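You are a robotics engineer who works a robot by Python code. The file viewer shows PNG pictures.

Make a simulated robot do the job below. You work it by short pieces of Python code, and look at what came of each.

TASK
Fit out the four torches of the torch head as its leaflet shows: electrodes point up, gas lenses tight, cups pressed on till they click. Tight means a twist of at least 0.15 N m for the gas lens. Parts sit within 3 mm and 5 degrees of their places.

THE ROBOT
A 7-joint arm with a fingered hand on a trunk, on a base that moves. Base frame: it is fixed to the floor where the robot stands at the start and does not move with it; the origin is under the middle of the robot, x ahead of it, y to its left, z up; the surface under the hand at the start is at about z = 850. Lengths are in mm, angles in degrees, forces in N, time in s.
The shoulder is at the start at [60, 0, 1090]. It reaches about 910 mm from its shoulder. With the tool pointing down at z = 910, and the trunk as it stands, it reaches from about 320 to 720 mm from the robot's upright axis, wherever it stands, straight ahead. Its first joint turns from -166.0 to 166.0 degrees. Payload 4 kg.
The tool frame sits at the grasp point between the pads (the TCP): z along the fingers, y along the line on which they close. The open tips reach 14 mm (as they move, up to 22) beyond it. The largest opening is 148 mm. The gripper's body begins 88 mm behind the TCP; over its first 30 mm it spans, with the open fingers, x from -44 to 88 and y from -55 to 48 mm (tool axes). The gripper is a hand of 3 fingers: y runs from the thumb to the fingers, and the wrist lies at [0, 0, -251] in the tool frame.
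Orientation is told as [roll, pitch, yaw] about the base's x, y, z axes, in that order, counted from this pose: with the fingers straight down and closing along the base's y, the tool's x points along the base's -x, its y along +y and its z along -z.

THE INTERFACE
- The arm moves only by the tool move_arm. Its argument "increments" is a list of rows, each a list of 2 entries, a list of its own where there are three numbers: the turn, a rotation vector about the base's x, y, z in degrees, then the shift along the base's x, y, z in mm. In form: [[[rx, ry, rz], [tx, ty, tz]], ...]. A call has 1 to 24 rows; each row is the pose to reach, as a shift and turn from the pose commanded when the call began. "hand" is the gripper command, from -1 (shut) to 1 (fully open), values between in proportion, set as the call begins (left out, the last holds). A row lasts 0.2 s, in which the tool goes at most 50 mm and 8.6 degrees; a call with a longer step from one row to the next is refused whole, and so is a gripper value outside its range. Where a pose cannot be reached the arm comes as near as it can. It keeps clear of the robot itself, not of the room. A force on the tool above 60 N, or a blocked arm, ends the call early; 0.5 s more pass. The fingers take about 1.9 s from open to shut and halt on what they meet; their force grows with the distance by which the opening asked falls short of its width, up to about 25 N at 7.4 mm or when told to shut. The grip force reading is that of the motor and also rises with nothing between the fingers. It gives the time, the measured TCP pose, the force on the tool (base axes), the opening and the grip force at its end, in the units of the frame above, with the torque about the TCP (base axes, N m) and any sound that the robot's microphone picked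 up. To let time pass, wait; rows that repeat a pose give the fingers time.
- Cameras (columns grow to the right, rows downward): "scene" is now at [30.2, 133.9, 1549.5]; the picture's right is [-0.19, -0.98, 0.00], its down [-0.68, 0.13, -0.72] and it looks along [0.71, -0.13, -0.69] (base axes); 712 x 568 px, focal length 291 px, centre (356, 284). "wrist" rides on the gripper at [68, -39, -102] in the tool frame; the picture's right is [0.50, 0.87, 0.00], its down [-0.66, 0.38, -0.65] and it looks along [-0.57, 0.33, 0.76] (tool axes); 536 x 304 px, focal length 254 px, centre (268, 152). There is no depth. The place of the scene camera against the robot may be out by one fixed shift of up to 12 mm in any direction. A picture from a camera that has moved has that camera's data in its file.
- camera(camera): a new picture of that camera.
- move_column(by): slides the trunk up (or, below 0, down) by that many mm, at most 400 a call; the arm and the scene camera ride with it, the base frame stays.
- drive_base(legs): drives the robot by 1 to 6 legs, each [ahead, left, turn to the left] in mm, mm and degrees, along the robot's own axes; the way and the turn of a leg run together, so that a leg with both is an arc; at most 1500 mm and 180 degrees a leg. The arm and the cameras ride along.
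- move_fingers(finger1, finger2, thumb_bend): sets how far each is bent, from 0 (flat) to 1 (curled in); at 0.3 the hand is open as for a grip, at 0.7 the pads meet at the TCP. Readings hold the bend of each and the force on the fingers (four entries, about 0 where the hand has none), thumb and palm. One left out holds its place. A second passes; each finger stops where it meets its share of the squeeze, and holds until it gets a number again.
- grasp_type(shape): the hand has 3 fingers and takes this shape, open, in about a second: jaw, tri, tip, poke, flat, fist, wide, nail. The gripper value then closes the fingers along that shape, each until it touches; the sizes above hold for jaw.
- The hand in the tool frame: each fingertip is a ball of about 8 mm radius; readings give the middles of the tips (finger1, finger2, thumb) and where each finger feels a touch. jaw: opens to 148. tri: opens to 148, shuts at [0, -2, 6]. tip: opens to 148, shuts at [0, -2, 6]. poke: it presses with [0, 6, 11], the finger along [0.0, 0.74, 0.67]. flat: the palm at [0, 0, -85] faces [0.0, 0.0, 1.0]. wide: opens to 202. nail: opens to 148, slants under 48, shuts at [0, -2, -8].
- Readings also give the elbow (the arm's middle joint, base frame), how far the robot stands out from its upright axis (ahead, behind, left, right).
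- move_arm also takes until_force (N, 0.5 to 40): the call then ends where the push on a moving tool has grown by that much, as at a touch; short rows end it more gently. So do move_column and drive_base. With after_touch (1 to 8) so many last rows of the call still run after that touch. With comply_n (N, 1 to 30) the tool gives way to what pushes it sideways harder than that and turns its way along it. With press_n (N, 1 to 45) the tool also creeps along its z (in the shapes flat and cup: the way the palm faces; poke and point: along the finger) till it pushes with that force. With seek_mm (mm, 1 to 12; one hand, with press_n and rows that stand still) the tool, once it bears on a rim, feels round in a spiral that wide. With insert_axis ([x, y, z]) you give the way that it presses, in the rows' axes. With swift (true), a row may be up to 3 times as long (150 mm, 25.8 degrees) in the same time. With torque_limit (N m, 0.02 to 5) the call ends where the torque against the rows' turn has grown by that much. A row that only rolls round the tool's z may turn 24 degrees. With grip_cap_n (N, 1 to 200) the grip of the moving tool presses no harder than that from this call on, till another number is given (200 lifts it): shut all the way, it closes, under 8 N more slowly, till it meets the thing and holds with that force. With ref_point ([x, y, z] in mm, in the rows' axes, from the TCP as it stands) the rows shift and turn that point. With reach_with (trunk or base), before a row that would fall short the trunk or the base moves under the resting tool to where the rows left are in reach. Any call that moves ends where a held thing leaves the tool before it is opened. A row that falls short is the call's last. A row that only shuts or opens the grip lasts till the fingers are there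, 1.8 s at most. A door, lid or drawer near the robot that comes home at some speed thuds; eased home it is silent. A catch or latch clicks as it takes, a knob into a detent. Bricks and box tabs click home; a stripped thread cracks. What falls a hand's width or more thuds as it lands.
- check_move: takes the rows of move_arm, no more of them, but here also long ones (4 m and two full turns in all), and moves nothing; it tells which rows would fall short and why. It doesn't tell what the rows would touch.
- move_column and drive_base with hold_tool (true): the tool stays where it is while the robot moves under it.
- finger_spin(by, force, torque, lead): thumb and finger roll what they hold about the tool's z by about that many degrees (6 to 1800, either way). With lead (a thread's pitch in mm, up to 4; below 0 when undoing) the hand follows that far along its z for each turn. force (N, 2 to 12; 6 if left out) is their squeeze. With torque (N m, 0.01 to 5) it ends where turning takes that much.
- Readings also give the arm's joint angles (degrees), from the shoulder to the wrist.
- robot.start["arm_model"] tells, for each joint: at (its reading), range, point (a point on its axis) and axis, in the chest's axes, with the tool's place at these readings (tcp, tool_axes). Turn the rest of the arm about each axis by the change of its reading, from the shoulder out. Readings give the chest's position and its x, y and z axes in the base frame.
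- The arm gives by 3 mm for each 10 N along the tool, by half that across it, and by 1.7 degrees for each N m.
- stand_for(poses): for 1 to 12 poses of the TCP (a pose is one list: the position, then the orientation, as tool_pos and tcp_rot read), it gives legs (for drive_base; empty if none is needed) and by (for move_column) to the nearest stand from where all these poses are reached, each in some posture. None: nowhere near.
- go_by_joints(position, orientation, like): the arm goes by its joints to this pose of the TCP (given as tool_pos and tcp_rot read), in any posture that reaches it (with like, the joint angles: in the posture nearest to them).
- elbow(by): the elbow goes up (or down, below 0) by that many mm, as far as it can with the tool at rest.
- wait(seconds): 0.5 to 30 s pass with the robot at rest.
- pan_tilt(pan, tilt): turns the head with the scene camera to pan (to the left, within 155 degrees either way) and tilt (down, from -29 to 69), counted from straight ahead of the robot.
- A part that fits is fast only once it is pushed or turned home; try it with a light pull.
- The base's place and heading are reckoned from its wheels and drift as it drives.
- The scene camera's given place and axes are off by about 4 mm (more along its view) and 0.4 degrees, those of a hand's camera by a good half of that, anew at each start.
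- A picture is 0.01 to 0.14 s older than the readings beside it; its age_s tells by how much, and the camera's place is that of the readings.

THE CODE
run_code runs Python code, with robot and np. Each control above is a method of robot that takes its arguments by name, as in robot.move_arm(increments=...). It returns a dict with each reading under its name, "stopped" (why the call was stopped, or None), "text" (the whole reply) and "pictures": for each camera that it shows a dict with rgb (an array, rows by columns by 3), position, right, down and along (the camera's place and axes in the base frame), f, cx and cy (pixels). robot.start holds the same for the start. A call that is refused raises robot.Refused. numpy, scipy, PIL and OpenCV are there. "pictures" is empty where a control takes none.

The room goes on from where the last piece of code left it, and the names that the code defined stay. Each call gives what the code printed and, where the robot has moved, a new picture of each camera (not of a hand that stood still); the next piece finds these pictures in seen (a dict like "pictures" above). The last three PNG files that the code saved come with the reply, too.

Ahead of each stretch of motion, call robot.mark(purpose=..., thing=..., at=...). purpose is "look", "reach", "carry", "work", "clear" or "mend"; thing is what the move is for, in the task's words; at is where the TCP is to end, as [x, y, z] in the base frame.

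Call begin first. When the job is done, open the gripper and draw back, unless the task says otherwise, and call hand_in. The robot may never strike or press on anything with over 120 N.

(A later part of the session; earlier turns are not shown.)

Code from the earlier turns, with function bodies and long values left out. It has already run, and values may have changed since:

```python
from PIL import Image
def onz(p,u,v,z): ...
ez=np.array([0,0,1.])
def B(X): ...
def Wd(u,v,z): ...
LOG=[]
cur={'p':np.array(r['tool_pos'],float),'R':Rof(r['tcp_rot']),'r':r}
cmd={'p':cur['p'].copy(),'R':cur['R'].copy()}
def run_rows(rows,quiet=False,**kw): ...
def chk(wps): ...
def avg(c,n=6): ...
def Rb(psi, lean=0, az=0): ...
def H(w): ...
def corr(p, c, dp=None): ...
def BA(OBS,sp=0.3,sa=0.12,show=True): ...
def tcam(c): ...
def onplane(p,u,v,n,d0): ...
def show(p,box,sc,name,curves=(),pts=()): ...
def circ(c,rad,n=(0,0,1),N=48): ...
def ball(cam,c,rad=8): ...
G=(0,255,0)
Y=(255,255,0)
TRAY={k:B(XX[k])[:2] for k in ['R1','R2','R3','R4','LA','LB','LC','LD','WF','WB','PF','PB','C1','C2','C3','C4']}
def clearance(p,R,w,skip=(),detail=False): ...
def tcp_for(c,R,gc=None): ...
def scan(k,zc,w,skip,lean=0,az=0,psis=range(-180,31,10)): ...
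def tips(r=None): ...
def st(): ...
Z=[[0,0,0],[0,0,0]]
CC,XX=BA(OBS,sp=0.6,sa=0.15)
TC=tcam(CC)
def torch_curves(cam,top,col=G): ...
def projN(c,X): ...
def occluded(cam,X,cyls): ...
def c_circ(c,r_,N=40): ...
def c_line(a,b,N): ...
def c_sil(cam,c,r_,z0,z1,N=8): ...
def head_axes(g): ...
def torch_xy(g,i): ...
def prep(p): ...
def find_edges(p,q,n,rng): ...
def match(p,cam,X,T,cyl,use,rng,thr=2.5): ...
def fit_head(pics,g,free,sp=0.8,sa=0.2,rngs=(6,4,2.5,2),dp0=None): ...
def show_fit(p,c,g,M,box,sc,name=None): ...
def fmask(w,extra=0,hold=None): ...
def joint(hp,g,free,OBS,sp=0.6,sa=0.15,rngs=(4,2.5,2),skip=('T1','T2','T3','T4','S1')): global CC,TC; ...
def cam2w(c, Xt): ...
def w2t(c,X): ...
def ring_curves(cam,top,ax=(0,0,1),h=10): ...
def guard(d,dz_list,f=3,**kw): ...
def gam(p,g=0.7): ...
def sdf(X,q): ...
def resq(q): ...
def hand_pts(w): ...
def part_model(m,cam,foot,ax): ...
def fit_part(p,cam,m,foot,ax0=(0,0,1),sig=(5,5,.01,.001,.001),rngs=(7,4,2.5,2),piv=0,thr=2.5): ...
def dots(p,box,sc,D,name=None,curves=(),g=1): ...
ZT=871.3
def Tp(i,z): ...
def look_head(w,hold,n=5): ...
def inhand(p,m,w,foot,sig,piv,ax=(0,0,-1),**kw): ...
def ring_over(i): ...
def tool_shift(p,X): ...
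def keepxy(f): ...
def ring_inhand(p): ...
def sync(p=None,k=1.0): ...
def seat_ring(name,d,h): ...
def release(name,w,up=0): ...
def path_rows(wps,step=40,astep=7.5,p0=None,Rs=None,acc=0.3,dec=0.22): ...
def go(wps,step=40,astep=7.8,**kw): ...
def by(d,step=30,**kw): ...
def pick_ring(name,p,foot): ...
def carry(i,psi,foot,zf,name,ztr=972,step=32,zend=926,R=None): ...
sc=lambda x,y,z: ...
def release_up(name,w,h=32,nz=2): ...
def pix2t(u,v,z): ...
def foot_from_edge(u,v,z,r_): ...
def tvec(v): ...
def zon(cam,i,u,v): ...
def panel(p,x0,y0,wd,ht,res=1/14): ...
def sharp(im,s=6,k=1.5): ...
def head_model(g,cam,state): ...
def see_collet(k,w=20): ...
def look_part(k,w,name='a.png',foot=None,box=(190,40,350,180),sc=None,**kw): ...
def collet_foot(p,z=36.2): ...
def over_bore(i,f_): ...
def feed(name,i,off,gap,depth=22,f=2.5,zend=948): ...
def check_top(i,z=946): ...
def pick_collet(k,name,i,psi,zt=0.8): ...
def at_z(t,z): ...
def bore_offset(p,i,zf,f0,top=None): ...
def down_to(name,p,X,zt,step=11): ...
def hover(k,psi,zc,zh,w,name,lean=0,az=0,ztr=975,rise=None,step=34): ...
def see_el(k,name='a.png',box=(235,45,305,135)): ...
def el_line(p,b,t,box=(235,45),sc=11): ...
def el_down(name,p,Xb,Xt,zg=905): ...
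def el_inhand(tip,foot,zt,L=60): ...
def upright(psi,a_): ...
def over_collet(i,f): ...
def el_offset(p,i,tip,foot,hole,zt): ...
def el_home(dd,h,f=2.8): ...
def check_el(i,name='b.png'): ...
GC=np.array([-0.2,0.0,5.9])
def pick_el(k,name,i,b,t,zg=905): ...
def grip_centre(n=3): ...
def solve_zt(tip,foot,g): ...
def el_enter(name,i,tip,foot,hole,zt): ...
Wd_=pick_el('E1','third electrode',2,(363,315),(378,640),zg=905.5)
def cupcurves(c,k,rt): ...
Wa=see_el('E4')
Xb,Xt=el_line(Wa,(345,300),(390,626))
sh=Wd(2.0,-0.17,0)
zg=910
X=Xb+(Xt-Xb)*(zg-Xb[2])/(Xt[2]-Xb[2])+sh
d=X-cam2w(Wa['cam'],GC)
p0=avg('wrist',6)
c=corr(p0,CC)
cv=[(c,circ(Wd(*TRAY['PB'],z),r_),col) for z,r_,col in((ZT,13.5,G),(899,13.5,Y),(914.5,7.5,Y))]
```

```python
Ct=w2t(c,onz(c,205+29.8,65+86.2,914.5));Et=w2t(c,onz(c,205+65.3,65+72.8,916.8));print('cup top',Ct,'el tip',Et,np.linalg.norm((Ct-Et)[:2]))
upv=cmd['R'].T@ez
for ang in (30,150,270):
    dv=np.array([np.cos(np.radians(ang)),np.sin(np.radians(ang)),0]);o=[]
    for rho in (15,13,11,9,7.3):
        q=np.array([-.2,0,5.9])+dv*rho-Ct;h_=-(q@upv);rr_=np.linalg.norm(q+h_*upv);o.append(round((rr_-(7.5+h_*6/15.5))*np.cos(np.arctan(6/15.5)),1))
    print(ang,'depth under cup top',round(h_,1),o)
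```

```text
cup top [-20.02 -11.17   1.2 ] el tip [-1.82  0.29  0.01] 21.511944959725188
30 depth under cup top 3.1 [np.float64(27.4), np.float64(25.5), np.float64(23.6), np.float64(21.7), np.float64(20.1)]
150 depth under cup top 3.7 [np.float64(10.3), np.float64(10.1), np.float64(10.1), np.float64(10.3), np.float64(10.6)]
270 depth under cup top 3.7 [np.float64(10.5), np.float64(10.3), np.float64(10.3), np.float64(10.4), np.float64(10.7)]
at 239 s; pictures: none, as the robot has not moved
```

```python
r=run_rows([[[0,0,0],[0,0,-1.5]]]*4,hand=-1,grip_cap_n=8);st();assert r['finger_force']>3
p1=avg('wrist',3);zr=0.5*(cur['p'][2]+cam2w(corr(p1,CC),[0,0,0])[2]);print('tip z in tool by readings',zr-917.3)
robot.mark(purpose="carry",thing='fourth electrode',at=Tp(3,969).tolist())
r=run_rows([[[0,0,0],[0,0,z]] for z in (2,6,11,17,27,42,58,68,74,76)]);st();Wd_=avg('wrist',6);sync(Wd_,0.5)
Image.fromarray(np.hstack([show(gam(q,.6),(245,70,295,160),11,None) for q in(Wd_,p1)])).save('a.png')
```

```text
t 240.2 pos [1006.1, 17.2, 914.9] rot [1.5, 2.6, -145.3] F [-1.2, -0.1, 0.0] M [0.0, -0.04, 0.01] w 0.1 gf 8.1 stop None
    mean force: [0.03, -0.21, 0.46]
    touch: [[2.5, 3.0, 5.0], [-0.5, 2.7, 6.2], [-0.2, 2.0, 6.1]]
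    joints allow a turn about the tool's z of: [130.0, -230.0]
  bench [ 993.8  -157.77  914.9 ] cmd [ 994.53 -158.49  913.83] tips [[7.8, 3.8, 6.1], [-7.1, 2.9, 4.9], [0.5, -3.6, 5.3]] centre [0.32 3.88 5.43] dia -1.0 ff [7.5, 7.2, 0.0, 0.1, 3.9, 0.0] J [4.1, 74.9, -24.1, 31.6, 24.6, 73.2, 48.2]
tip z in tool by readings -2.0339848208193416
t 242.6 pos [1006.4, 16.2, 990.1] rot [1.5, 2.6, -145.3] F [0.0, -0.6, 0.1] M [0.03, 0.02, 0.0] w 0.1 gf 8.0 stop None
    joints allow a turn about the tool's z of: [120.0, -230.0]
  bench [ 993.92 -158.81  990.1 ] cmd [ 994.53 -158.49  989.83] tips [[6.3, 2.9, 5.5], [-5.7, 2.9, 4.9], [0.0, -2.6, 5.8]] centre [0.3  3.41 5.4 ] dia -4.0 ff [0.1, 0.1, 0.0, 0.0, 0.1, 0.0] J [5.7, 71.9, -24.2, 23.5, 23.5, 83.5, 50.0]
at 243 s; pictures: scene, wrist, a.png
```

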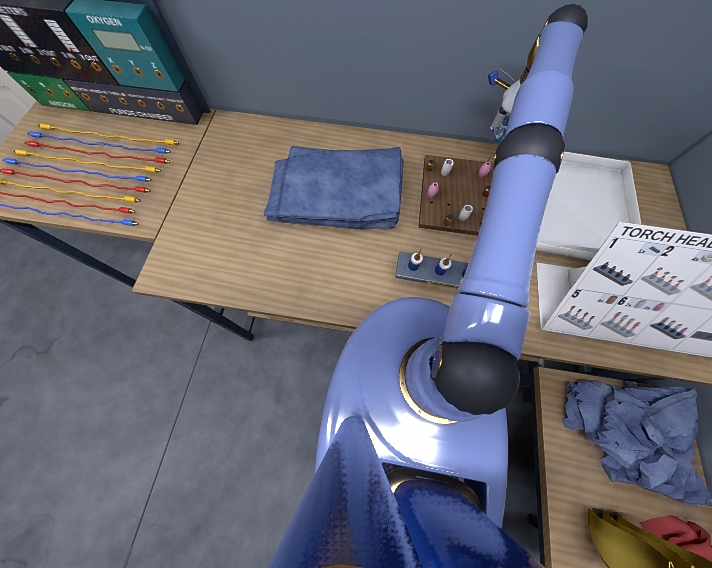

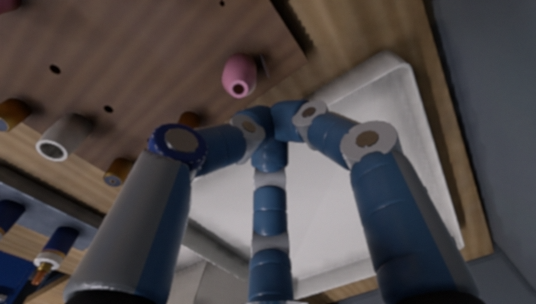

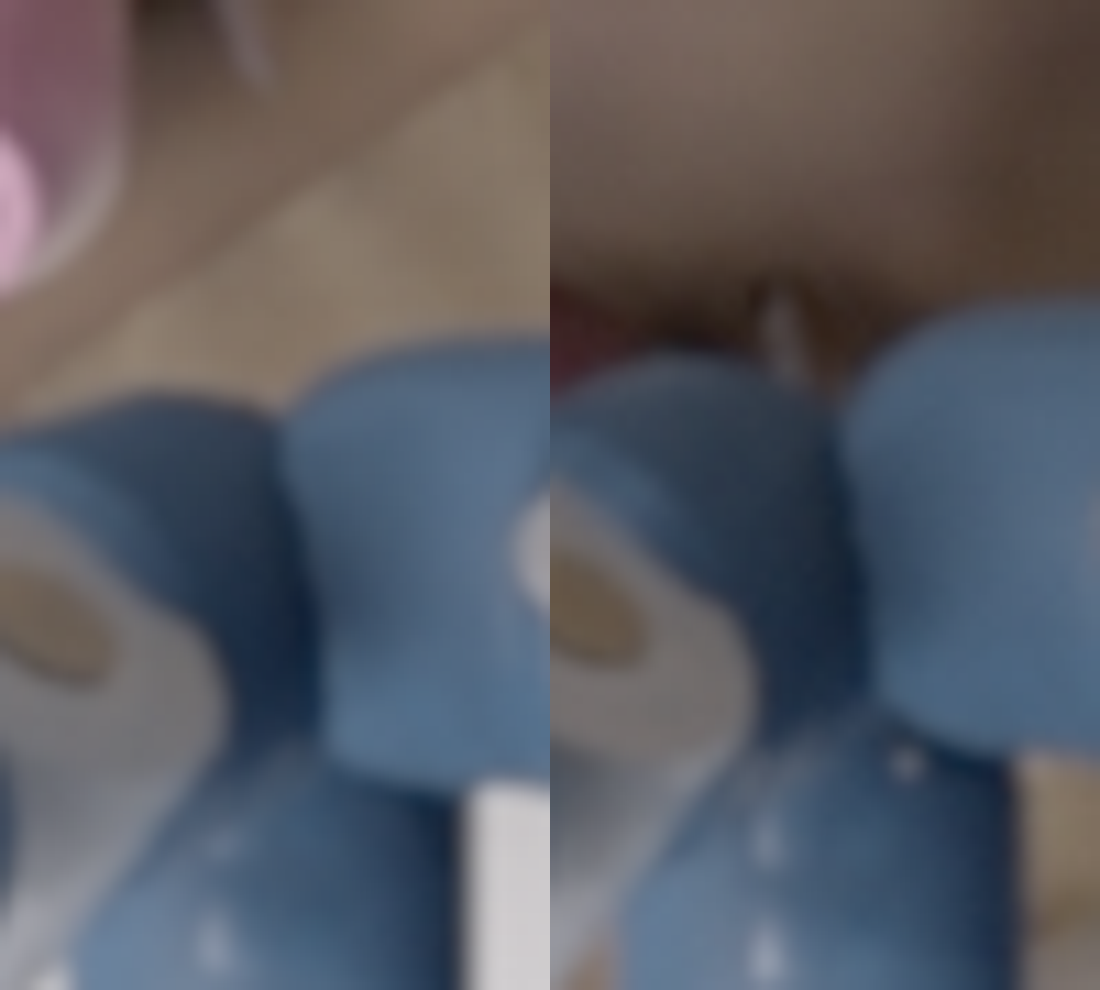

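```python
c=corr(Wd_,CC)
cv=[(c,circ(Wd(*TRAY['PB'],z),r_),col) for z,r_,col in((ZT,13.5,G),(914.5,7.5,Y))]
show(gam(Wd_,.6),(212,40,292,110),13,'a.png',cv,pts=[(c,Xb,Y),(c,Xt,G)])
for r in LOG[-2:]: print(r['text'])
```

```text
time: 240.2
tool_pos: [1006.1, 17.2, 914.9]
tcp_rot: [1.5, 2.6, -145.3]
contact_force: [-1.2, -0.1, 0.0]
mean force: [0.03, -0.21, 0.46]
moment: [0.0, -0.04, 0.01]
grip_width: 0.1
finger_force: 8.1
shape: tip
bend: [0.7, 0.7, 0.7]
finger forces: [7.5, 7.2, 0.0, 0.1, 3.9, 0.0]
fingertips: [[7.8, 3.8, 6.1], [-7.1, 2.9, 4.9], [0.5, -3.6, 5.3]]
touch: [[2.5, 3.0, 5.0], [-0.5, 2.7, 6.2], [-0.2, 2.0, 6.1]]
joint angles: [4.1, 74.9, -24.1, 31.6, 24.6, 73.2, 48.2]
elbow: [673.6, 41.3, 1208.8]
joints allow a turn about the tool's z of: [130.0, -230.0]
trunk travel left (down, up): [-590.0, 0.0]
robot x, y, heading: [280.1, 11.8, 10.1]
stands out: [781.0, 323.0, 339.0, 275.0]
chest position: [278.8, 9.6, 1154.1]
chest axes: [[0.9849, 0.1734, -0.0001], [-0.1734, 0.9849, 0.0], [0.0001, 0.0001, 1.0]]
head pan, tilt: [10.0, 68.7]
time: 242.6
tool_pos: [1006.4, 16.2, 990.1]
tcp_rot: [1.5, 2.6, -145.3]
contact_force: [0.0, -0.6, 0.1]
moment: [0.03, 0.02, 0.0]
grip_width: 0.1
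finger_force: 8.0
shape: tip
bend: [0.71, 0.71, 0.7]
finger forces: [0.1, 0.1, 0.0, 0.0, 0.1, 0.0]
fingertips: [[6.3, 2.9, 5.5], [-5.7, 2.9, 4.9], [0.0, -2.6, 5.8]]
joint angles: [5.7, 71.9, -24.2, 23.5, 23.5, 83.5, 50.0]
elbow: [667.0, 26.8, 1230.6]
joints allow a turn about the tool's z of: [120.0, -230.0]
trunk travel left (down, up): [-590.0, 0.0]
robot x, y, heading: [280.1, 11.8, 10.1]
stands out: [781.0, 323.0, 339.0, 275.0]
chest position: [279.0, 9.5, 1154.1]
chest axes: [[0.9849, 0.1734, -0.0003], [-0.1734, 0.9849, 0.0001], [0.0003, 0.0, 1.0]]
head pan, tilt: [10.0, 68.7]
at 243 s; pictures: a.png
```

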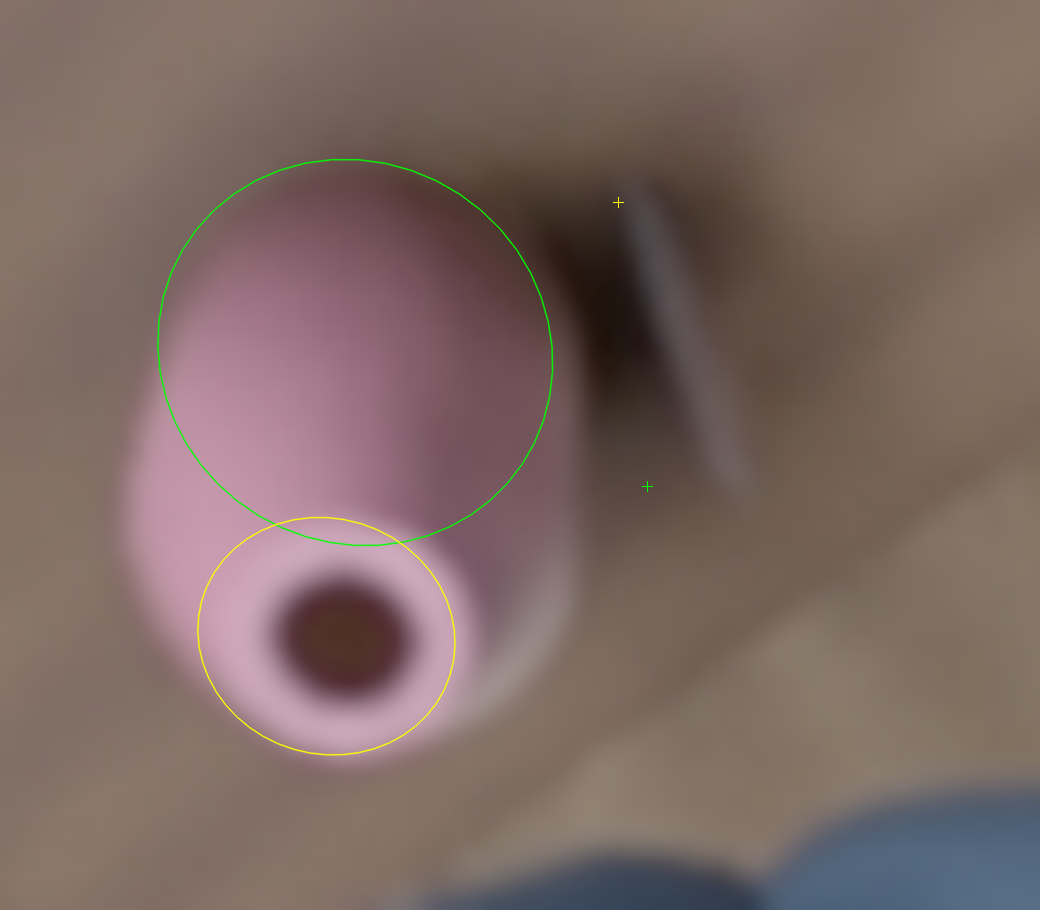

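```python
Cw=onz(c,212+343/13,40+638/13,914.5);Xt=onz(c,212+737/13,40+485/13,916.6);Xb=onz(c,212+636/13,40+203/13,ZT)
print('cup',B(Cw),'tip',B(Xt),'base',B(Xb),'tool',B(cam2w(c,[0,0,0])))
zg=906.5;X=Xb+(Xt-Xb)*(zg-Xb[2])/(Xt[2]-Xb[2]);v_=B(X-Cw);print('grip from cup',v_,np.hypot(*v_[:2]),np.degrees(np.arctan2(v_[1],v_[0])))
```

```text
cup [ 971.1  -156.11  914.5 ] tip [ 995.56 -161.43  916.6 ] base [ 992.13 -158.41  871.3 ] tool [ 994.65 -158.91  991.36]
grip from cup [23.69 -4.65 -8.  ] 24.144632672850733 -11.101802663660987
at 243 s; pictures: none, as the robot has not moved
```

```python
zg=907;X=Xb+(Xt-Xb)*(zg-Xb[2])/(Xt[2]-Xb[2])
R=Rb(-161,2.5,-10)
off=0.5*(cmd['p']-cam2w(c,[0,0,0]))
pg=tcp_for(X,R)+off;print(B(pg),B(off))
robot.mark(purpose="mend",thing='fourth electrode',at=pg.tolist())
r=run_rows(path_rows([(pg+[0,0,35],R),(pg+[0,0,5],R)],16,dec=0.13),hand=H(14));st()
p0=avg('wrist',6);c=corr(p0,CC);print('tool by camera',B(cam2w(c,[0,0,0])),'GC',B(cam2w(c,GC)))
cv=[(c,circ(Cw,7.5),Y)]
show(gam(p0,.6),(205,65,305,165),10,'a.png',cv,pts=[(c,Xb,Y),(c,Xt,G),(TC,np.array([-.2,0,5.9]),(255,0,0))])
```

```text
[ 994.65 -160.57  912.36] [-0.12  0.12 -0.54]
t 244.7 pos [1008.5, 15.2, 918.0] rot [1.3, 2.4, -151.2] F [-0.8, -0.2, -0.5] M [-0.01, -0.01, -0.02] w 13.9 gf 0.1 stop None
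    joints allow a turn about the tool's z of: [120.0, -230.0]
  bench [ 995.82 -160.16  918.  ] cmd [ 994.65 -160.57  917.36] tips [[13.5, 7.8, 5.9], [-13.4, 8.6, 5.7], [-0.3, -15.1, 6.7]] centre [-0.18  0.44  6.1 ] dia 15.1 ff [0.0, 0.0, 0.1, 0.0, 0.0, 0.0] J [5.0, 76.3, -23.9, 27.7, 24.0, 75.5, 54.9]
tool by camera [ 995.83 -160.69  918.41] GC [ 995.91 -160.81  912.51]
at 245 s; pictures: scene, wrist, a.png
```

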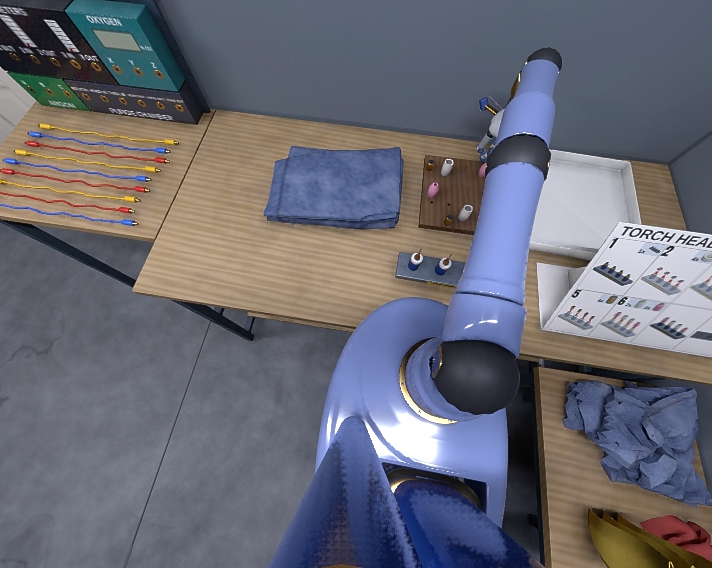

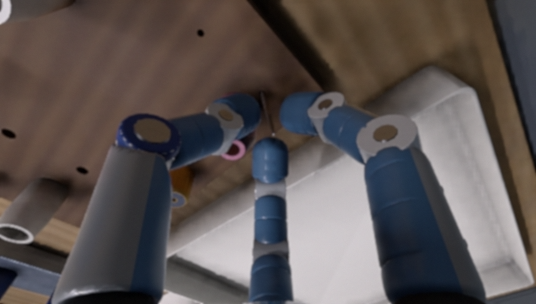

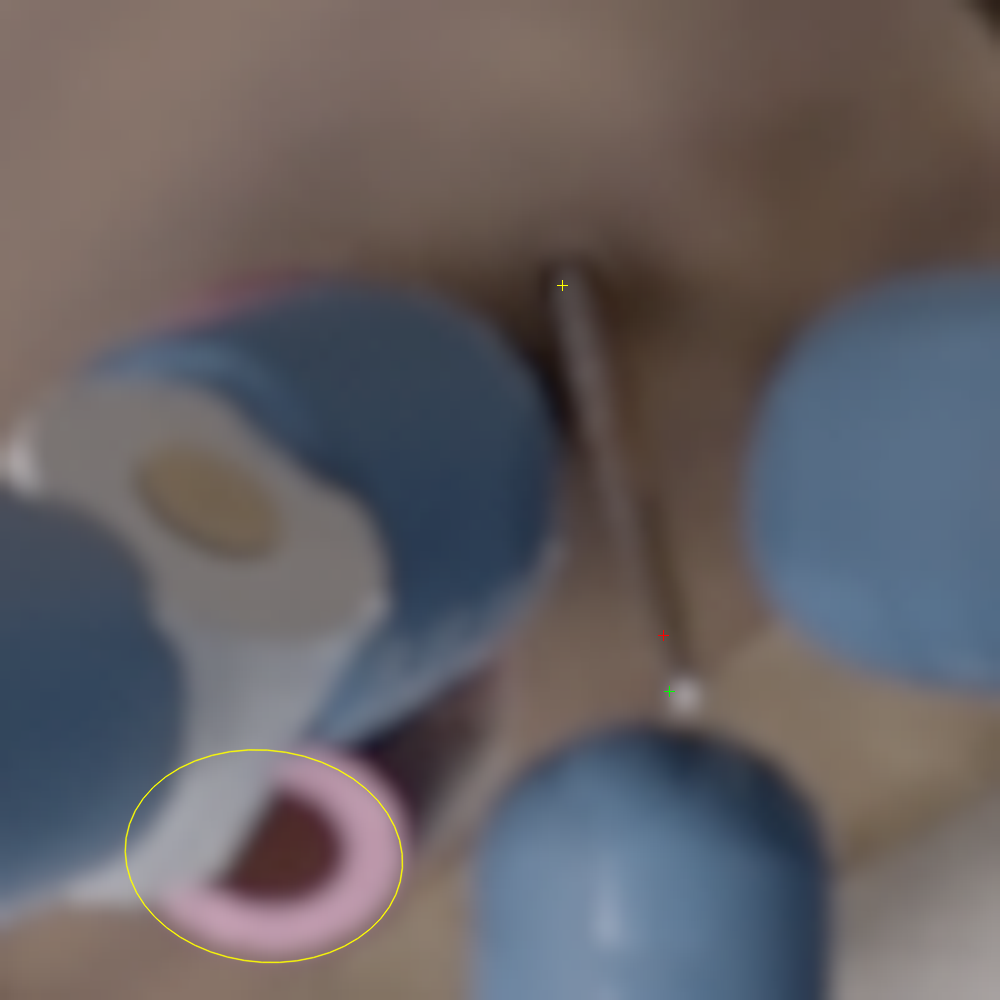

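```python
Cw=onz(c,205+27.2,65+84.6,914.5);Xt=onz(c,205+68.4,65+69.6,916.3);Xb=onz(c,205+57.0,65+28.6,ZT)
X=Xb+(Xt-Xb)*(zg-Xb[2])/(Xt[2]-Xb[2]);d=X-cam2w(c,np.array([-.2,-.3,5.9]));print(B(X),B(X-Cw),B(d))
r=run_rows([[[0,0,0],(d*k).tolist()] for k in (.4,.8,1)]);st()
p0=avg('wrist',6);c=corr(p0,CC);print('tool by camera',B(cam2w(c,[0,0,0])),'GC',B(cam2w(c,GC)))
show(gam(p0,.6),(205,65,305,165),10,'a.png',[(c,circ(Cw,7.5),Y),(TC,circ(np.array([-.2,-.3,5.9]),1.2),(255,0,0))],pts=[(c,Xb,Y),(c,Xt,G)])
```

```text
[ 995.11 -161.57  907.  ] [23.01 -5.86 -7.5 ] [-0.71 -1.04 -5.5 ]
t 245.6 pos [1007.2, 12.2, 911.8] rot [1.3, 2.3, -151.1] F [-0.1, 0.2, 0.3] M [0.02, 0.0, -0.03] w 13.9 gf 0.0 stop None
    joints allow a turn about the tool's z of: [120.0, -230.0]
  bench [ 994.02 -162.88  911.8 ] cmd [ 993.94 -161.61  911.86] tips [[13.5, 7.8, 5.9], [-13.4, 8.6, 5.7], [-0.3, -15.1, 6.7]] centre [-0.18  0.44  6.1 ] dia 15.1 ff [0.1, 0.1, 0.1, 0.0, 0.0, 0.1] J [5.0, 76.3, -23.8, 28.9, 24.0, 74.5, 54.5]
tool by camera [ 994.31 -161.45  912.41] GC [ 994.39 -161.56  906.51]
at 246 s; pictures: scene, wrist, a.png
```

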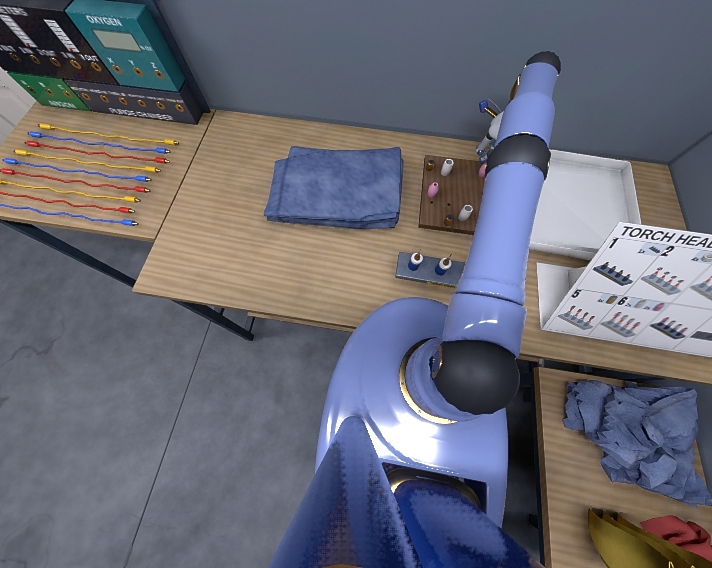

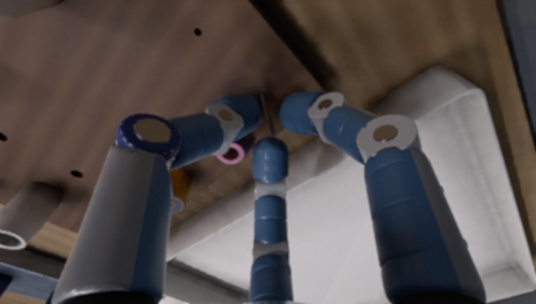

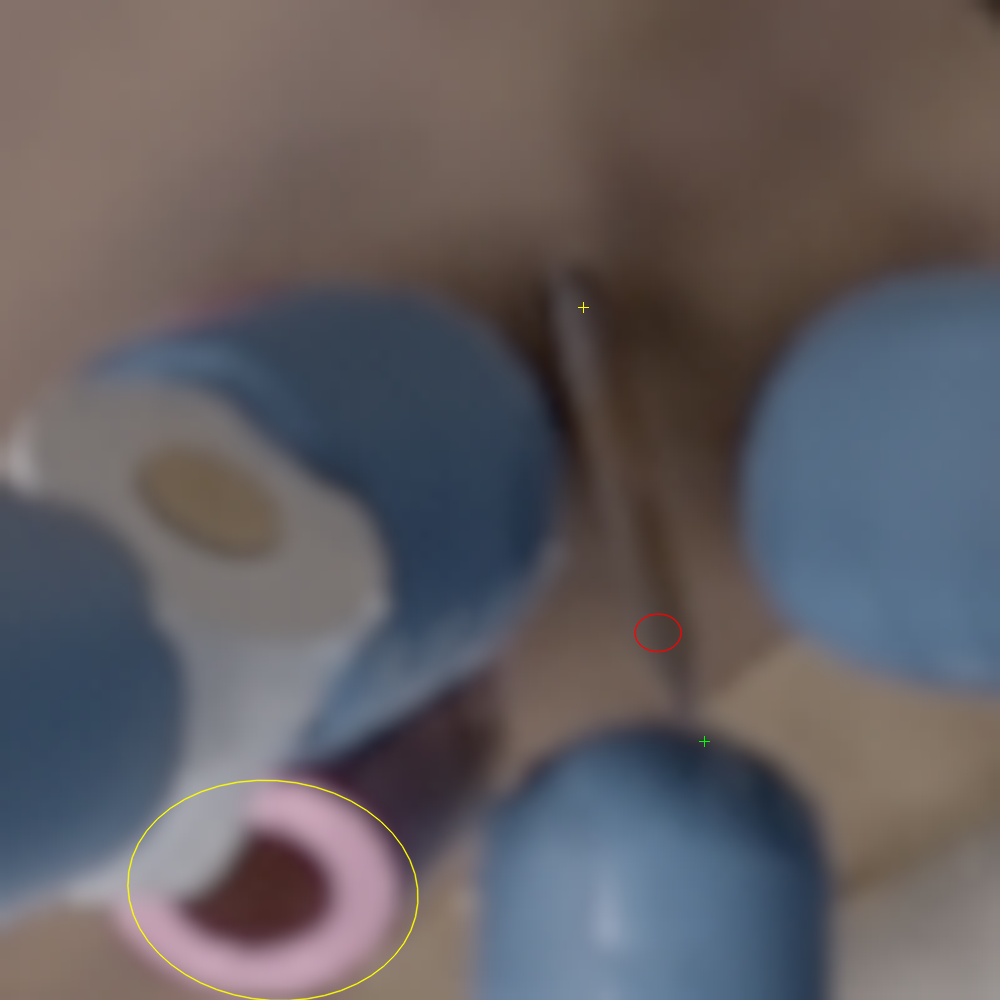

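```python
r=run_rows([Z]*3,hand=-1,grip_cap_n=8);st();g=grip_centre(1);print(g)
p1=avg('wrist',4);zr=0.5*(cur['p'][2]+cam2w(corr(p1,CC),[0,0,0])[2]);print('tip z in tool by readings',zr-917.1)
if np.hypot(g[0]+.3,g[1]+.3)<1.5:
    robot.mark(purpose="carry",thing='fourth electrode',at=Tp(3,965).tolist())
    r=run_rows([[[0,0,0],(np.array([0,0,z])+Wd(min(z,17)*.04-max(0,z-40)*.15,-min(z,17)*.04,0)).tolist()] for z in (2,6,11,17,27,42,58,70,77,79)]);st();Wd_=avg('wrist',6);sync(Wd_,0.5)
    Image.fromarray(np.hstack([show(gam(q,.6),(245,70,295,160),11,None) for q in(Wd_,p1)])).save('a.png')
else: show(gam(p1,.6),(205,65,305,165),10,'a.png')
```

```text
t 247.0 pos [1007.1, 12.4, 911.5] rot [1.3, 2.3, -151.1] F [0.0, 0.4, -0.4] M [0.01, 0.0, -0.02] w 0.0 gf 6.3 stop None
    mean force: [-0.33, 0.39, 0.34]
    touch: [[0.6, -0.3, 5.1], [-1.9, 1.6, 5.2], [-0.5, -1.4, 5.2]]
    joints allow a turn about the tool's z of: [120.0, -230.0]
  bench [ 993.95 -162.67  911.5 ] cmd [ 993.94 -161.61  911.86] tips [[6.4, 2.5, 5.7], [-6.6, 3.7, 5.2], [-0.1, -8.0, 5.8]] centre [-0.44 -0.53  5.57] dia -1.0 ff [5.5, 4.6, 0.0, 0.0, 5.9, 0.0] J [5.0, 76.3, -23.8, 29.0, 24.1, 74.4, 54.5]
[-0.6  -0.03  5.17]
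tip z in tool by readings -5.297681388010119
t 249.3 pos [1002.6, 12.5, 992.0] rot [1.3, 2.6, -151.2] F [-0.9, 0.3, 0.3] M [0.01, 0.04, -0.01] w 0.1 gf 5.3 stop None
    touch: [[1.7, 0.3, 4.6], [-2.4, 1.3, 4.8], [-0.1, -1.6, 6.3]]
    joints allow a turn about the tool's z of: [120.0, -230.0]
  bench [ 989.54 -161.79  992.  ] cmd [ 988.77 -162.29  990.86] tips [[6.4, 2.5, 5.7], [-6.6, 3.7, 5.2], [-0.1, -8.0, 5.8]] centre [-0.44 -0.53  5.57] dia -1.0 ff [5.9, 4.9, 0.0, 0.0, 5.8, 0.0] J [5.1, 69.8, -24.0, 28.0, 22.9, 81.7, 54.9]
at 249 s; pictures: scene, wrist, a.png
```

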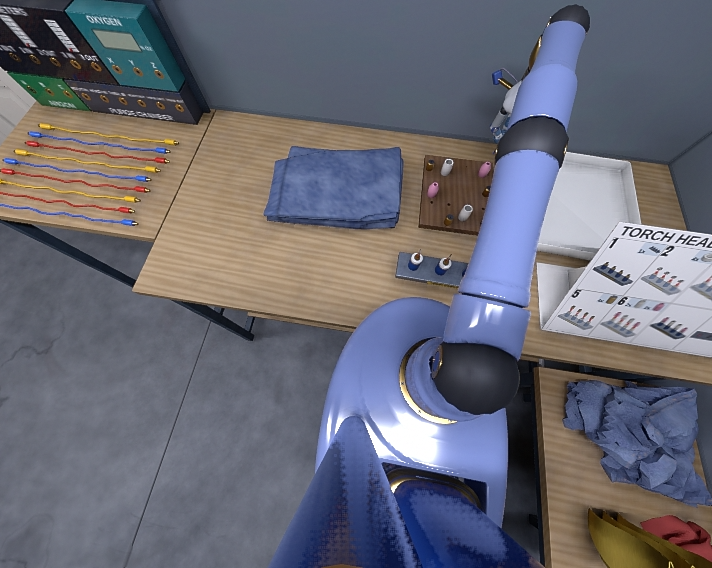

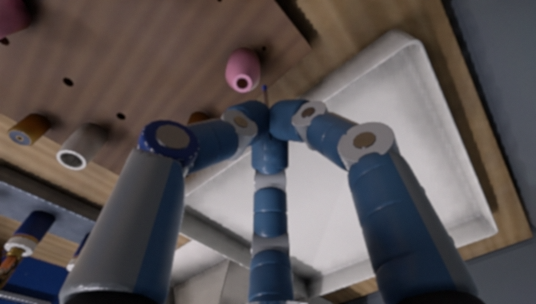

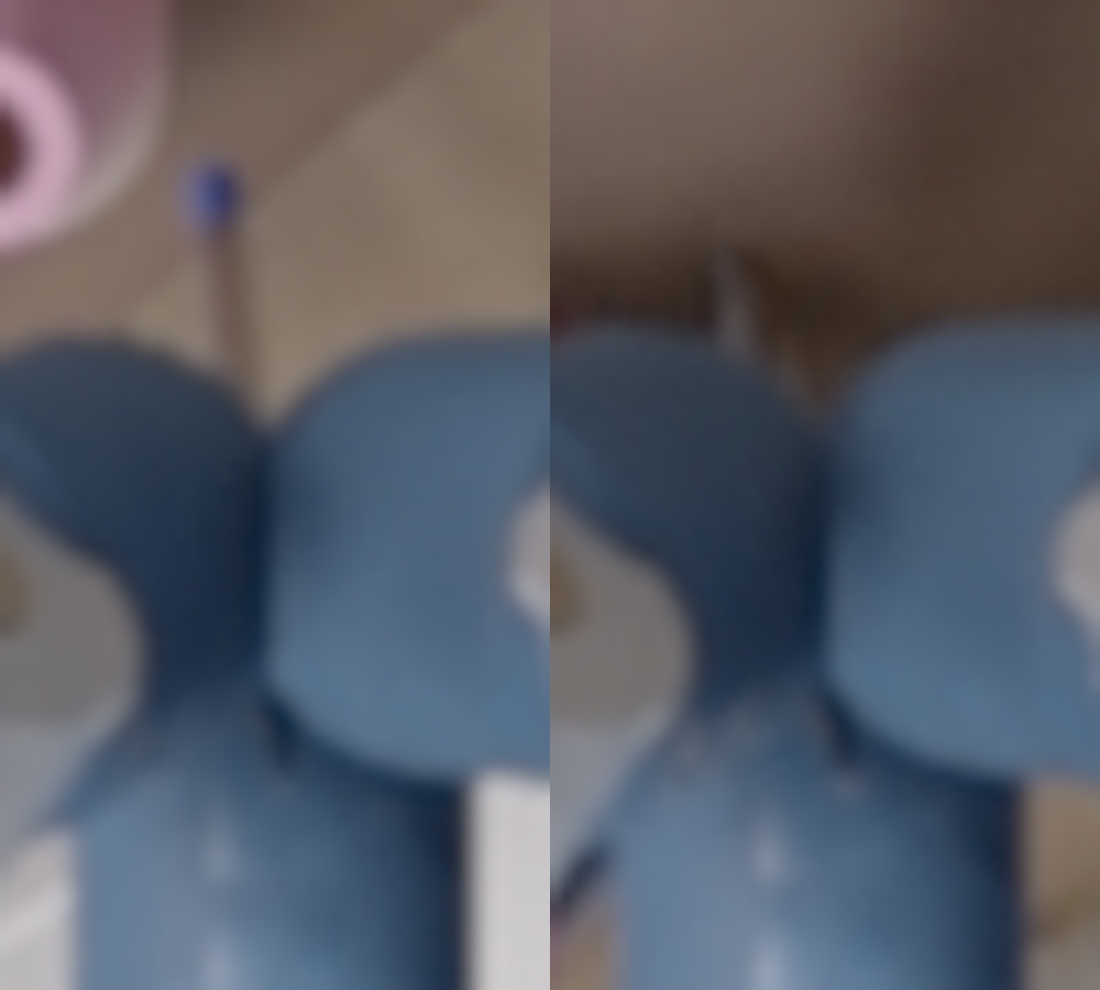

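```python
TRAY.pop('E4');TRAY['PB']=np.array([971.0,-155.8])
tip=(271.0,141.4);foot=(264.0,84.8)
g=grip_centre(2);zs_=solve_zt(tip,foot,g);print(g,zs_)
zt=0.5*(zs_-5.3);t,f,a_=el_inhand(tip,foot,zt);print(zt,t,f,a_)
assert abs(zs_+5.3)<3
Rn=upright(-195,a_);pn=tcp_for(Tp(3,951),Rn,f);chk([(pn+[0,0,15],Rn),(pn,Rn),(pn-[0,0,42],Rn)])
carry(3,-195,f,951,'fourth electrode',ztr=1022,zend=965,R=Rn,step=30)
Wc=over_collet(3,f)
```

```text
[-0.43 -0.02  5.2 ] -4.800000000000026
-5.050000000000013 [-0.2  -0.3  -5.05] [-2.93 -3.56 54.95] [ 0.05  0.05 -1.  ]
every row is in reach
fingertips at the last pose, as now bent (base frame): [[651.0, -88.0, 958.0], [638.0, -88.0, 959.0], [646.0, -77.0, 957.0]]
t 253.2 pos [645.4, -84.2, 1006.1] rot [3.0, 2.4, 175.3] F [0.6, 0.2, -0.7] M [0.02, 0.0, 0.01] w 0.0 gf 5.4 stop None
    touch: [[1.0, 0.7, 6.3], [-2.0, 1.5, 6.4], [-0.2, -1.2, 6.2]]
    joints allow a turn about the tool's z of: [160.0, -250.0]
  bench [ 620.97 -194.99 1006.1 ] cmd [ 621.68 -194.53 1006.14] tips [[6.4, 2.5, 5.7], [-7.1, 2.4, 6.6], [0.6, -7.1, 6.1]] centre [-0.33  0.02  6.13] dia -1.6 ff [5.5, 5.0, 0.1, 0.0, 5.4, 0.0] J [-18.8, 10.7, -49.0, 133.5, 9.7, 36.7, 67.6]
head fit dp [ 0.76 -0.99  1.37  0.04 -0.03 -0.05] n 183 tool [ 621.4  -194.98 1007.72]
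collet top in tool [-2.82 -4.2  61.53] by readings [-1.9  -3.26 60.24]
at 253 s; pictures: scene, wrist, c.png, a.png, b.png
```

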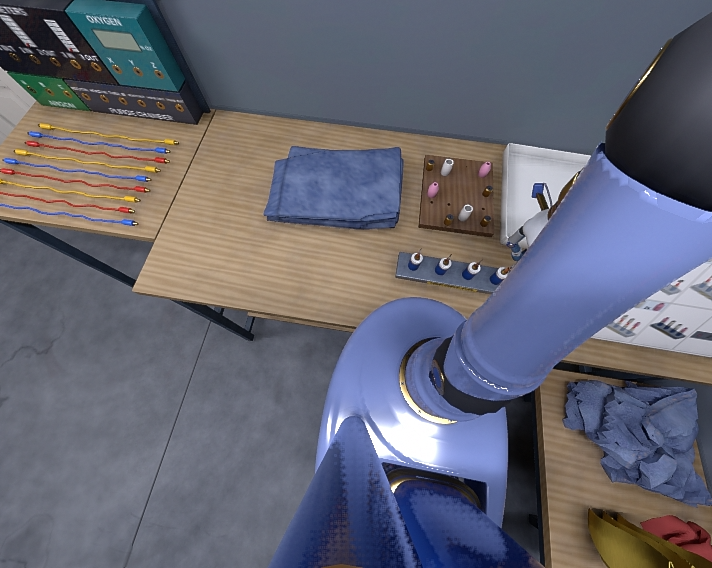

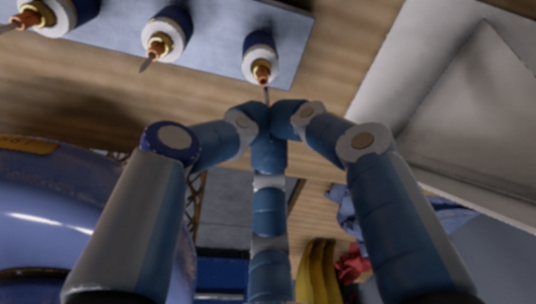

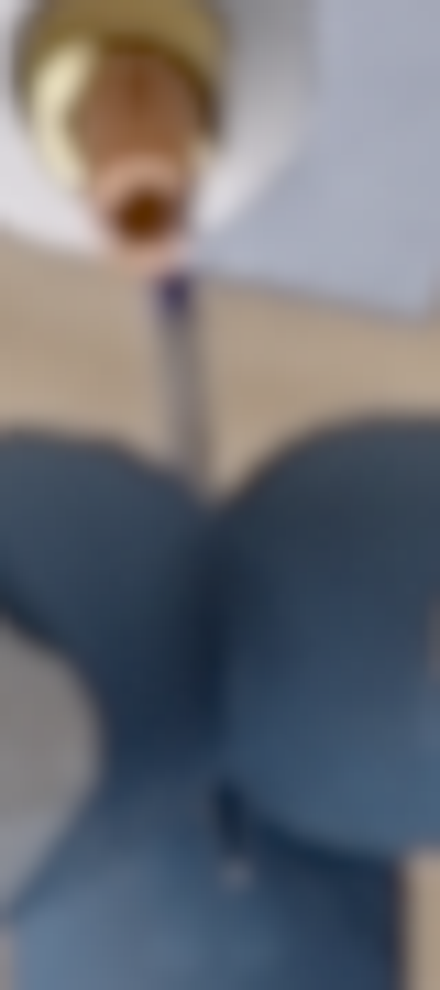

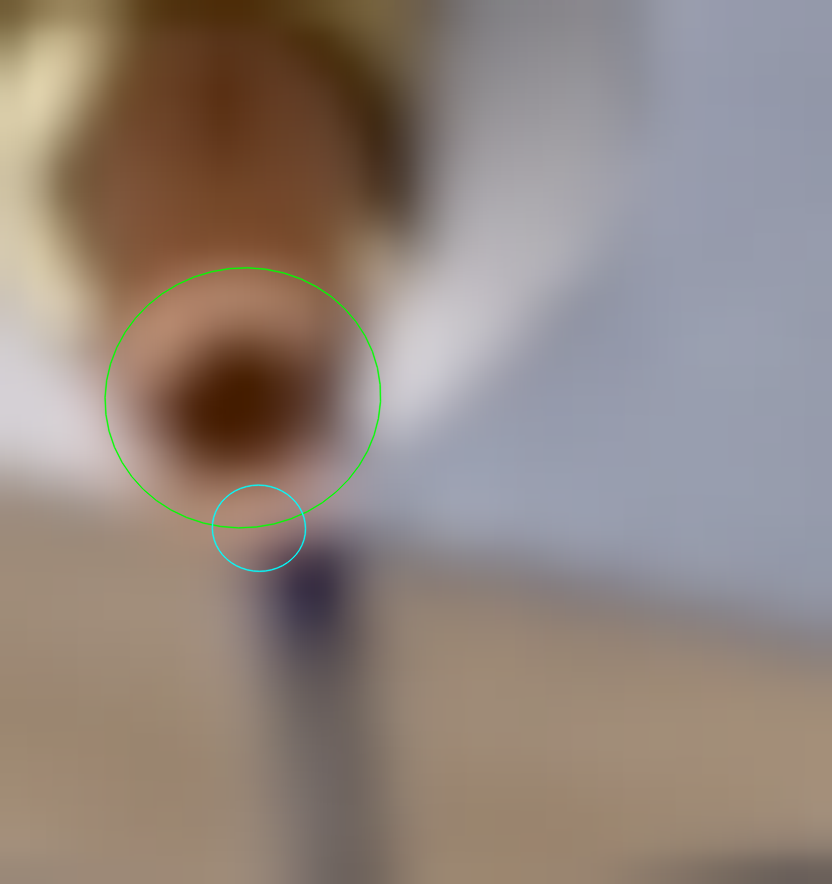

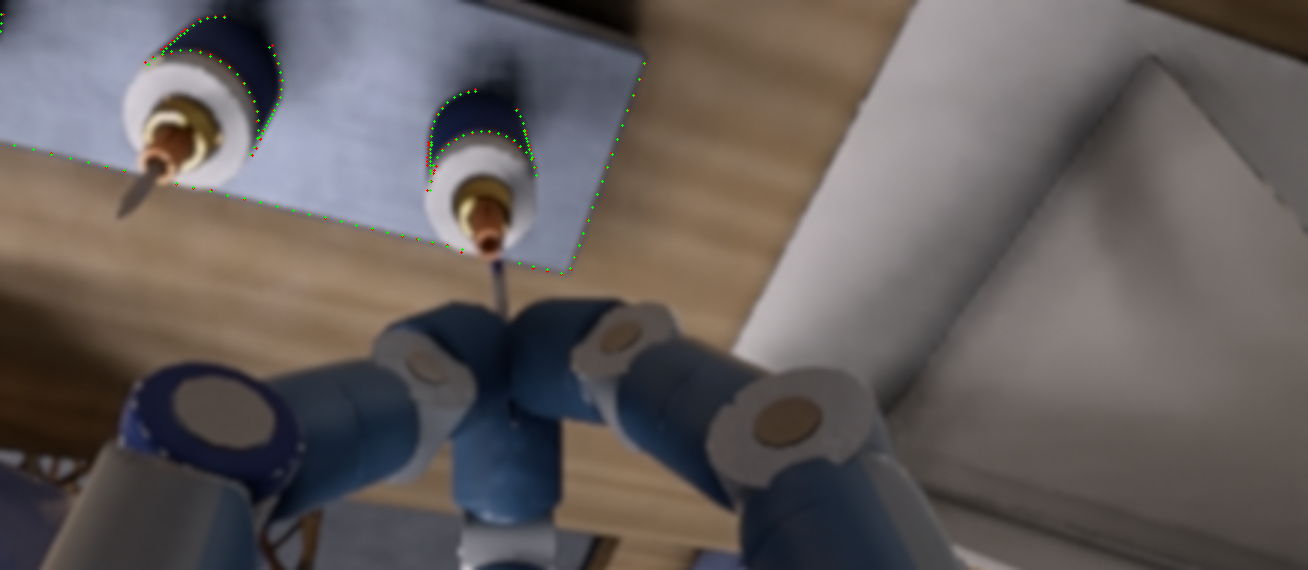

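```python
np.set_printoptions(linewidth=200)
for q in (Wd_,Wc):
    im_=np.asarray(q['rgb']);b_=(im_[...,2]-im_[...,0])/(im_.sum(2)/3+5)*100
    print(np.arange(260,271));
    for y in range(82,97): print(y,np.round(b_[y,260:271]).astype(int),np.round(im_[y,260:271].mean(1)).astype(int))
```

```text
[260 261 262 263 264 265 266 267 268 269 270]
82 [-37 -40 -39 -39 -39 -40 -42 -44 -45 -45 -45] [59 58 58 58 57 58 58 57 57 56 56]
83 [-38 -36 -32 -29 -29 -32 -38 -42 -44 -45 -45] [60 60 60 59 58 58 57 58 57 56 55]
84 [-35 -27 -17  -9  -8 -16 -28 -38 -43 -45 -45] [62 62 62 60 56 54 55 57 56 55 54]
85 [-30 -14   5  21  27  12 -14 -32 -41 -44 -45] [64 65 63 56 47 44 48 54 55 55 55]
86 [-26  -3  23  50  69  50   4 -24 -39 -43 -41] [65 68 65 55 40 34 42 52 54 56 59]
87 [-23   1  32  62  87  71  16 -20 -35 -39 -39] [67 69 67 56 41 32 39 50 56 60 63]
88 [-25  -2  29  58  78  65  14 -19 -32 -37 -38] [68 70 68 58 42 33 39 51 59 63 66]
89 [-29  -9  15  38  49  34   0 -21 -31 -36 -39] [67 69 68 58 44 36 43 55 64 66 66]
90 [-34 -19  -3  11  15   0 -18 -26 -31 -36 -38] [66 68 66 56 44 38 45 59 67 68 66]
91 [-37 -29 -20 -14 -16 -24 -31 -32 -33 -36 -37] [65 66 64 55 44 40 45 57 66 67 67]
92 [-41 -37 -31 -29 -32 -38 -39 -36 -35 -36 -38] [63 64 63 56 46 42 46 56 64 67 67]
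93 [-42 -38 -34 -33 -37 -41 -42 -38 -35 -36 -37] [63 65 66 60 49 44 47 55 63 68 69]
94 [-42 -38 -34 -34 -37 -43 -44 -39 -36 -36 -36] [64 68 70 64 53 46 47 55 64 69 71]
95 [-40 -36 -33 -33 -36 -43 -44 -41 -37 -37 -37] [68 72 73 66 55 47 47 55 65 71 72]
96 [-38 -36 -33 -33 -35 -41 -44 -42 -38 -37 -37] [73 75 75 68 57 49 48 55 65 71 72]
[260 261 262 263 264 265 266 267 268 269 270]
82 [ -68 -129 -172 -165 -126  -74  -35   -8    3    7   10] [ 67  33  23  24  33  51  75 114 154 165 156]
83 [ -50  -85 -112 -109  -85  -52  -25   -5    7   12   15] [ 93  58  44  45  57  79 100 120 140 146 144]
84 [-44 -61 -70 -67 -57 -39 -18  -1   9  14  16] [115  92  84  88  96 110 125 133 137 140 142]
85 [-42 -50 -53 -51 -45 -31 -13   2  10  14  15] [122 115 115 118 117 119 124 128 130 133 139]
86 [-41 -44 -44 -41 -36 -24  -8   3   7   8   9] [118 119 119 115 103  92  90  97 108 116 125]
87 [-38 -38 -35 -30 -22  -8   4   1  -4  -6  -4] [116 116 113  98  74  54  51  70  91 102 107]
88 [-35 -33 -28 -19  -4  18  16  -4 -15 -20 -20] [117 117 112  95  66  38  37  63  89 100 102]
89 [-34 -32 -25 -15   0  19  13 -11 -23 -28 -30] [119 119 116 100  71  44  40  63  88 102 106]
90 [-35 -32 -26 -17  -6   5   0 -16 -26 -31 -34] [117 119 117 104  77  54  50  64  87 103 108]
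91 [-37 -34 -29 -22 -14  -7  -9 -19 -27 -32 -35] [115 117 116 106  83  64  60  69  89 103 110]
92 [-38 -36 -32 -26 -20 -14 -15 -21 -27 -31 -35] [113 115 115 108  89  72  67  74  91 106 111]
93 [-40 -38 -34 -29 -23 -17 -16 -21 -27 -32 -35] [110 112 114 108  93  78  72  76  91 106 112]
94 [-41 -39 -36 -30 -24 -18 -16 -21 -28 -32 -36] [108 110 111 107  95  82  76  76  89 104 111]
95 [-41 -41 -37 -31 -24 -19 -16 -21 -28 -33 -36] [108 108 110 107  98  86  78  76  87 102 109]
96 [-41 -40 -37 -32 -25 -19 -17 -20 -28 -33 -37] [108 109 109 107  99  88  80  77  86 100 107]
at 253 s; pictures: none, as the robot has not moved
```

```python
d2=el_enter('fourth electrode',3,(271.45,141.7),(265.8,85.5),(263.05,81.45),zt)
```

```text
grip [-0.68 -0.39  5.2 ] foot [ 620.8  -195.37  952.66] tilt [0.22 0.73] hole [ 621.31 -193.69  946.  ] axis [ 621.42 -193.87  946.  ] offset [ 0.51  1.68 -6.66]
t 255.5 pos [645.6, -83.0, 994.6] rot [3.0, 2.4, 175.3] F [0.1, -0.4, 0.4] M [0.0, 0.01, 0.01] w 0.0 gf 5.7 stop None
    touch: [[1.1, 0.7, 6.1], [-1.8, 1.5, 5.2], [-0.3, -0.9, 6.3]]
    joints allow a turn about the tool's z of: [160.0, -250.0]
  bench [ 621.38 -193.85  994.6 ] cmd [ 622.2  -192.85  995.28] tips [[6.4, 2.5, 5.7], [-7.1, 2.4, 6.6], [0.6, -7.1, 6.1]] centre [-0.33  0.02  6.13] dia -1.6 ff [5.6, 5.3, 0.1, 0.0, 5.3, 0.0] J [-17.5, 12.5, -47.6, 134.2, 12.2, 34.8, 65.6]
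then [-0.13 -0.71  0.  ]
at 256 s; pictures: scene, wrist, a.png
```

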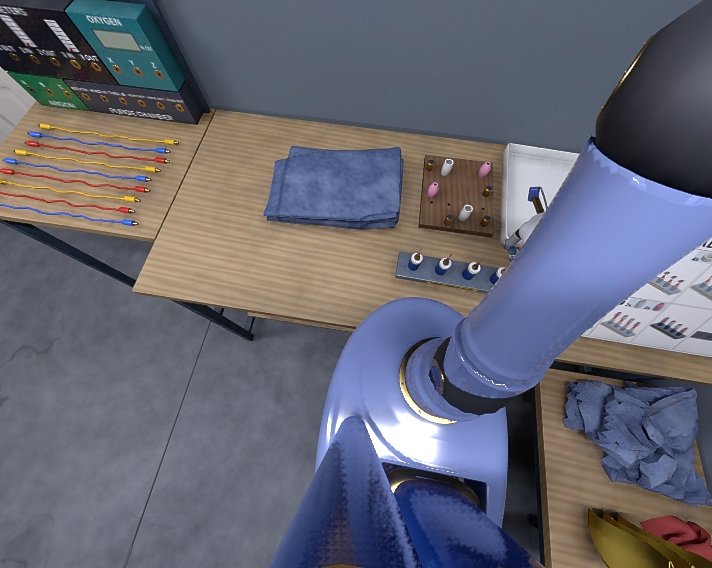

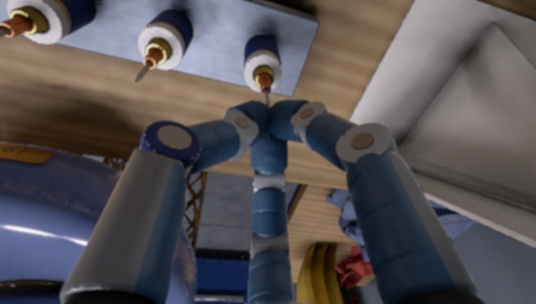

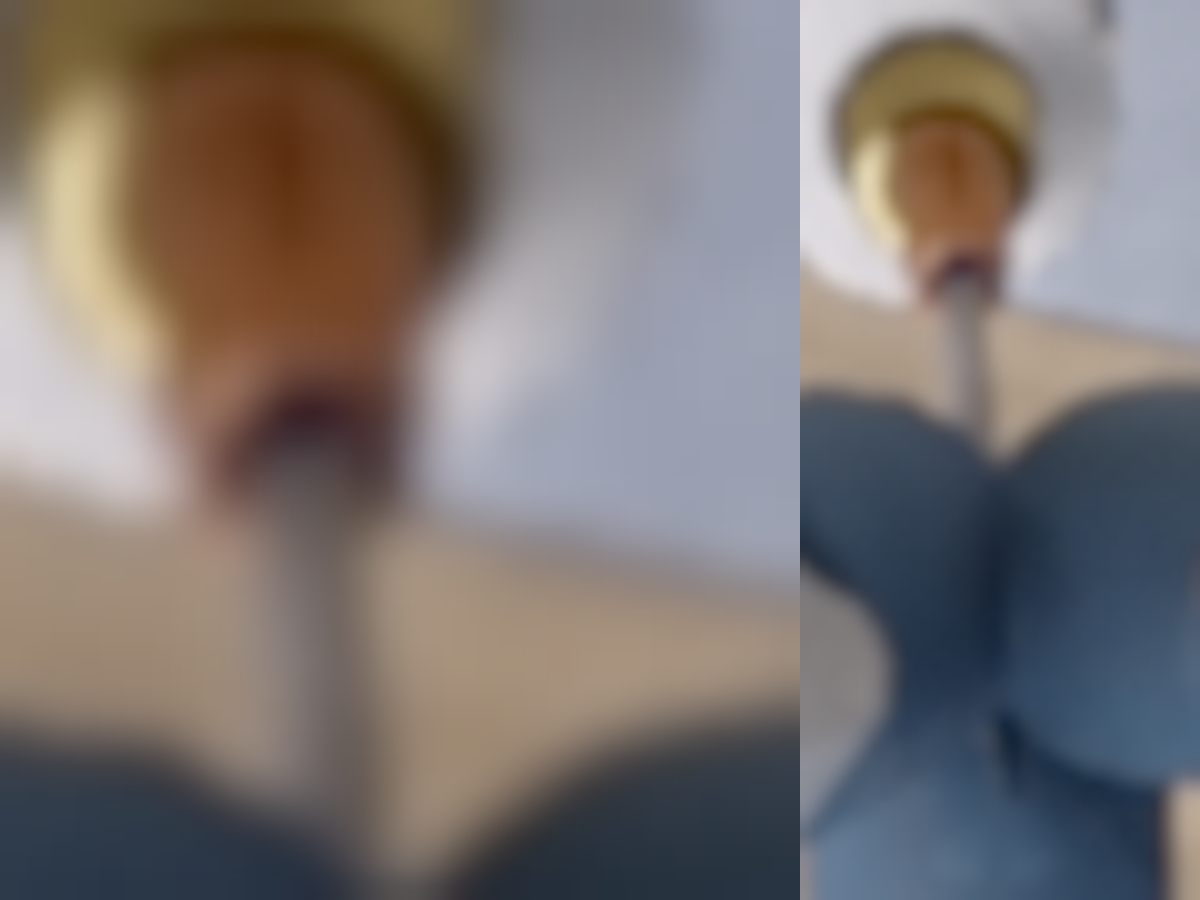

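```python
r=el_home(Wd(-0.1,-0.4,0),31.0)
p=avg('wrist',5);show(gam(p,.6),(240,62,300,160),10,'a.png')
```

```text
t 259.0 pos [645.3, -83.5, 964.5] rot [3.0, 2.4, 175.3] F [0.4, 0.2, 1.6] M [-0.02, -0.05, 0.01] w 0.0 gf 6.7 stop stopped in row 13: the force on the tool changed by as much as was asked; the commanded pose now lies on the row's line, as far along as the tool got
    touch: [[0.6, 0.6, 6.7], [-1.8, 1.7, 5.1], [0.1, -0.4, 6.5]]
    joints allow a turn about the tool's z of: [160.0, -310.0]
    stopped in row 13: the force on the tool changed by as much as was asked; the commanded pose now lies on the row's line, as far along as the tool got
  bench [ 621.   -194.29  964.5 ] cmd [ 622.1  -193.25  964.5 ] tips [[6.4, 2.5, 5.7], [-6.9, 3.2, 4.7], [-0.2, -6.7, 5.4]] centre [-0.38  0.4   5.27] dia -1.8 ff [7.1, 6.3, 0.0, 0.0, 6.0, 0.1] J [-12.2, 17.6, -42.7, 135.7, 19.6, 29.5, 59.0]
at 259 s; pictures: scene, wrist, a.png
```

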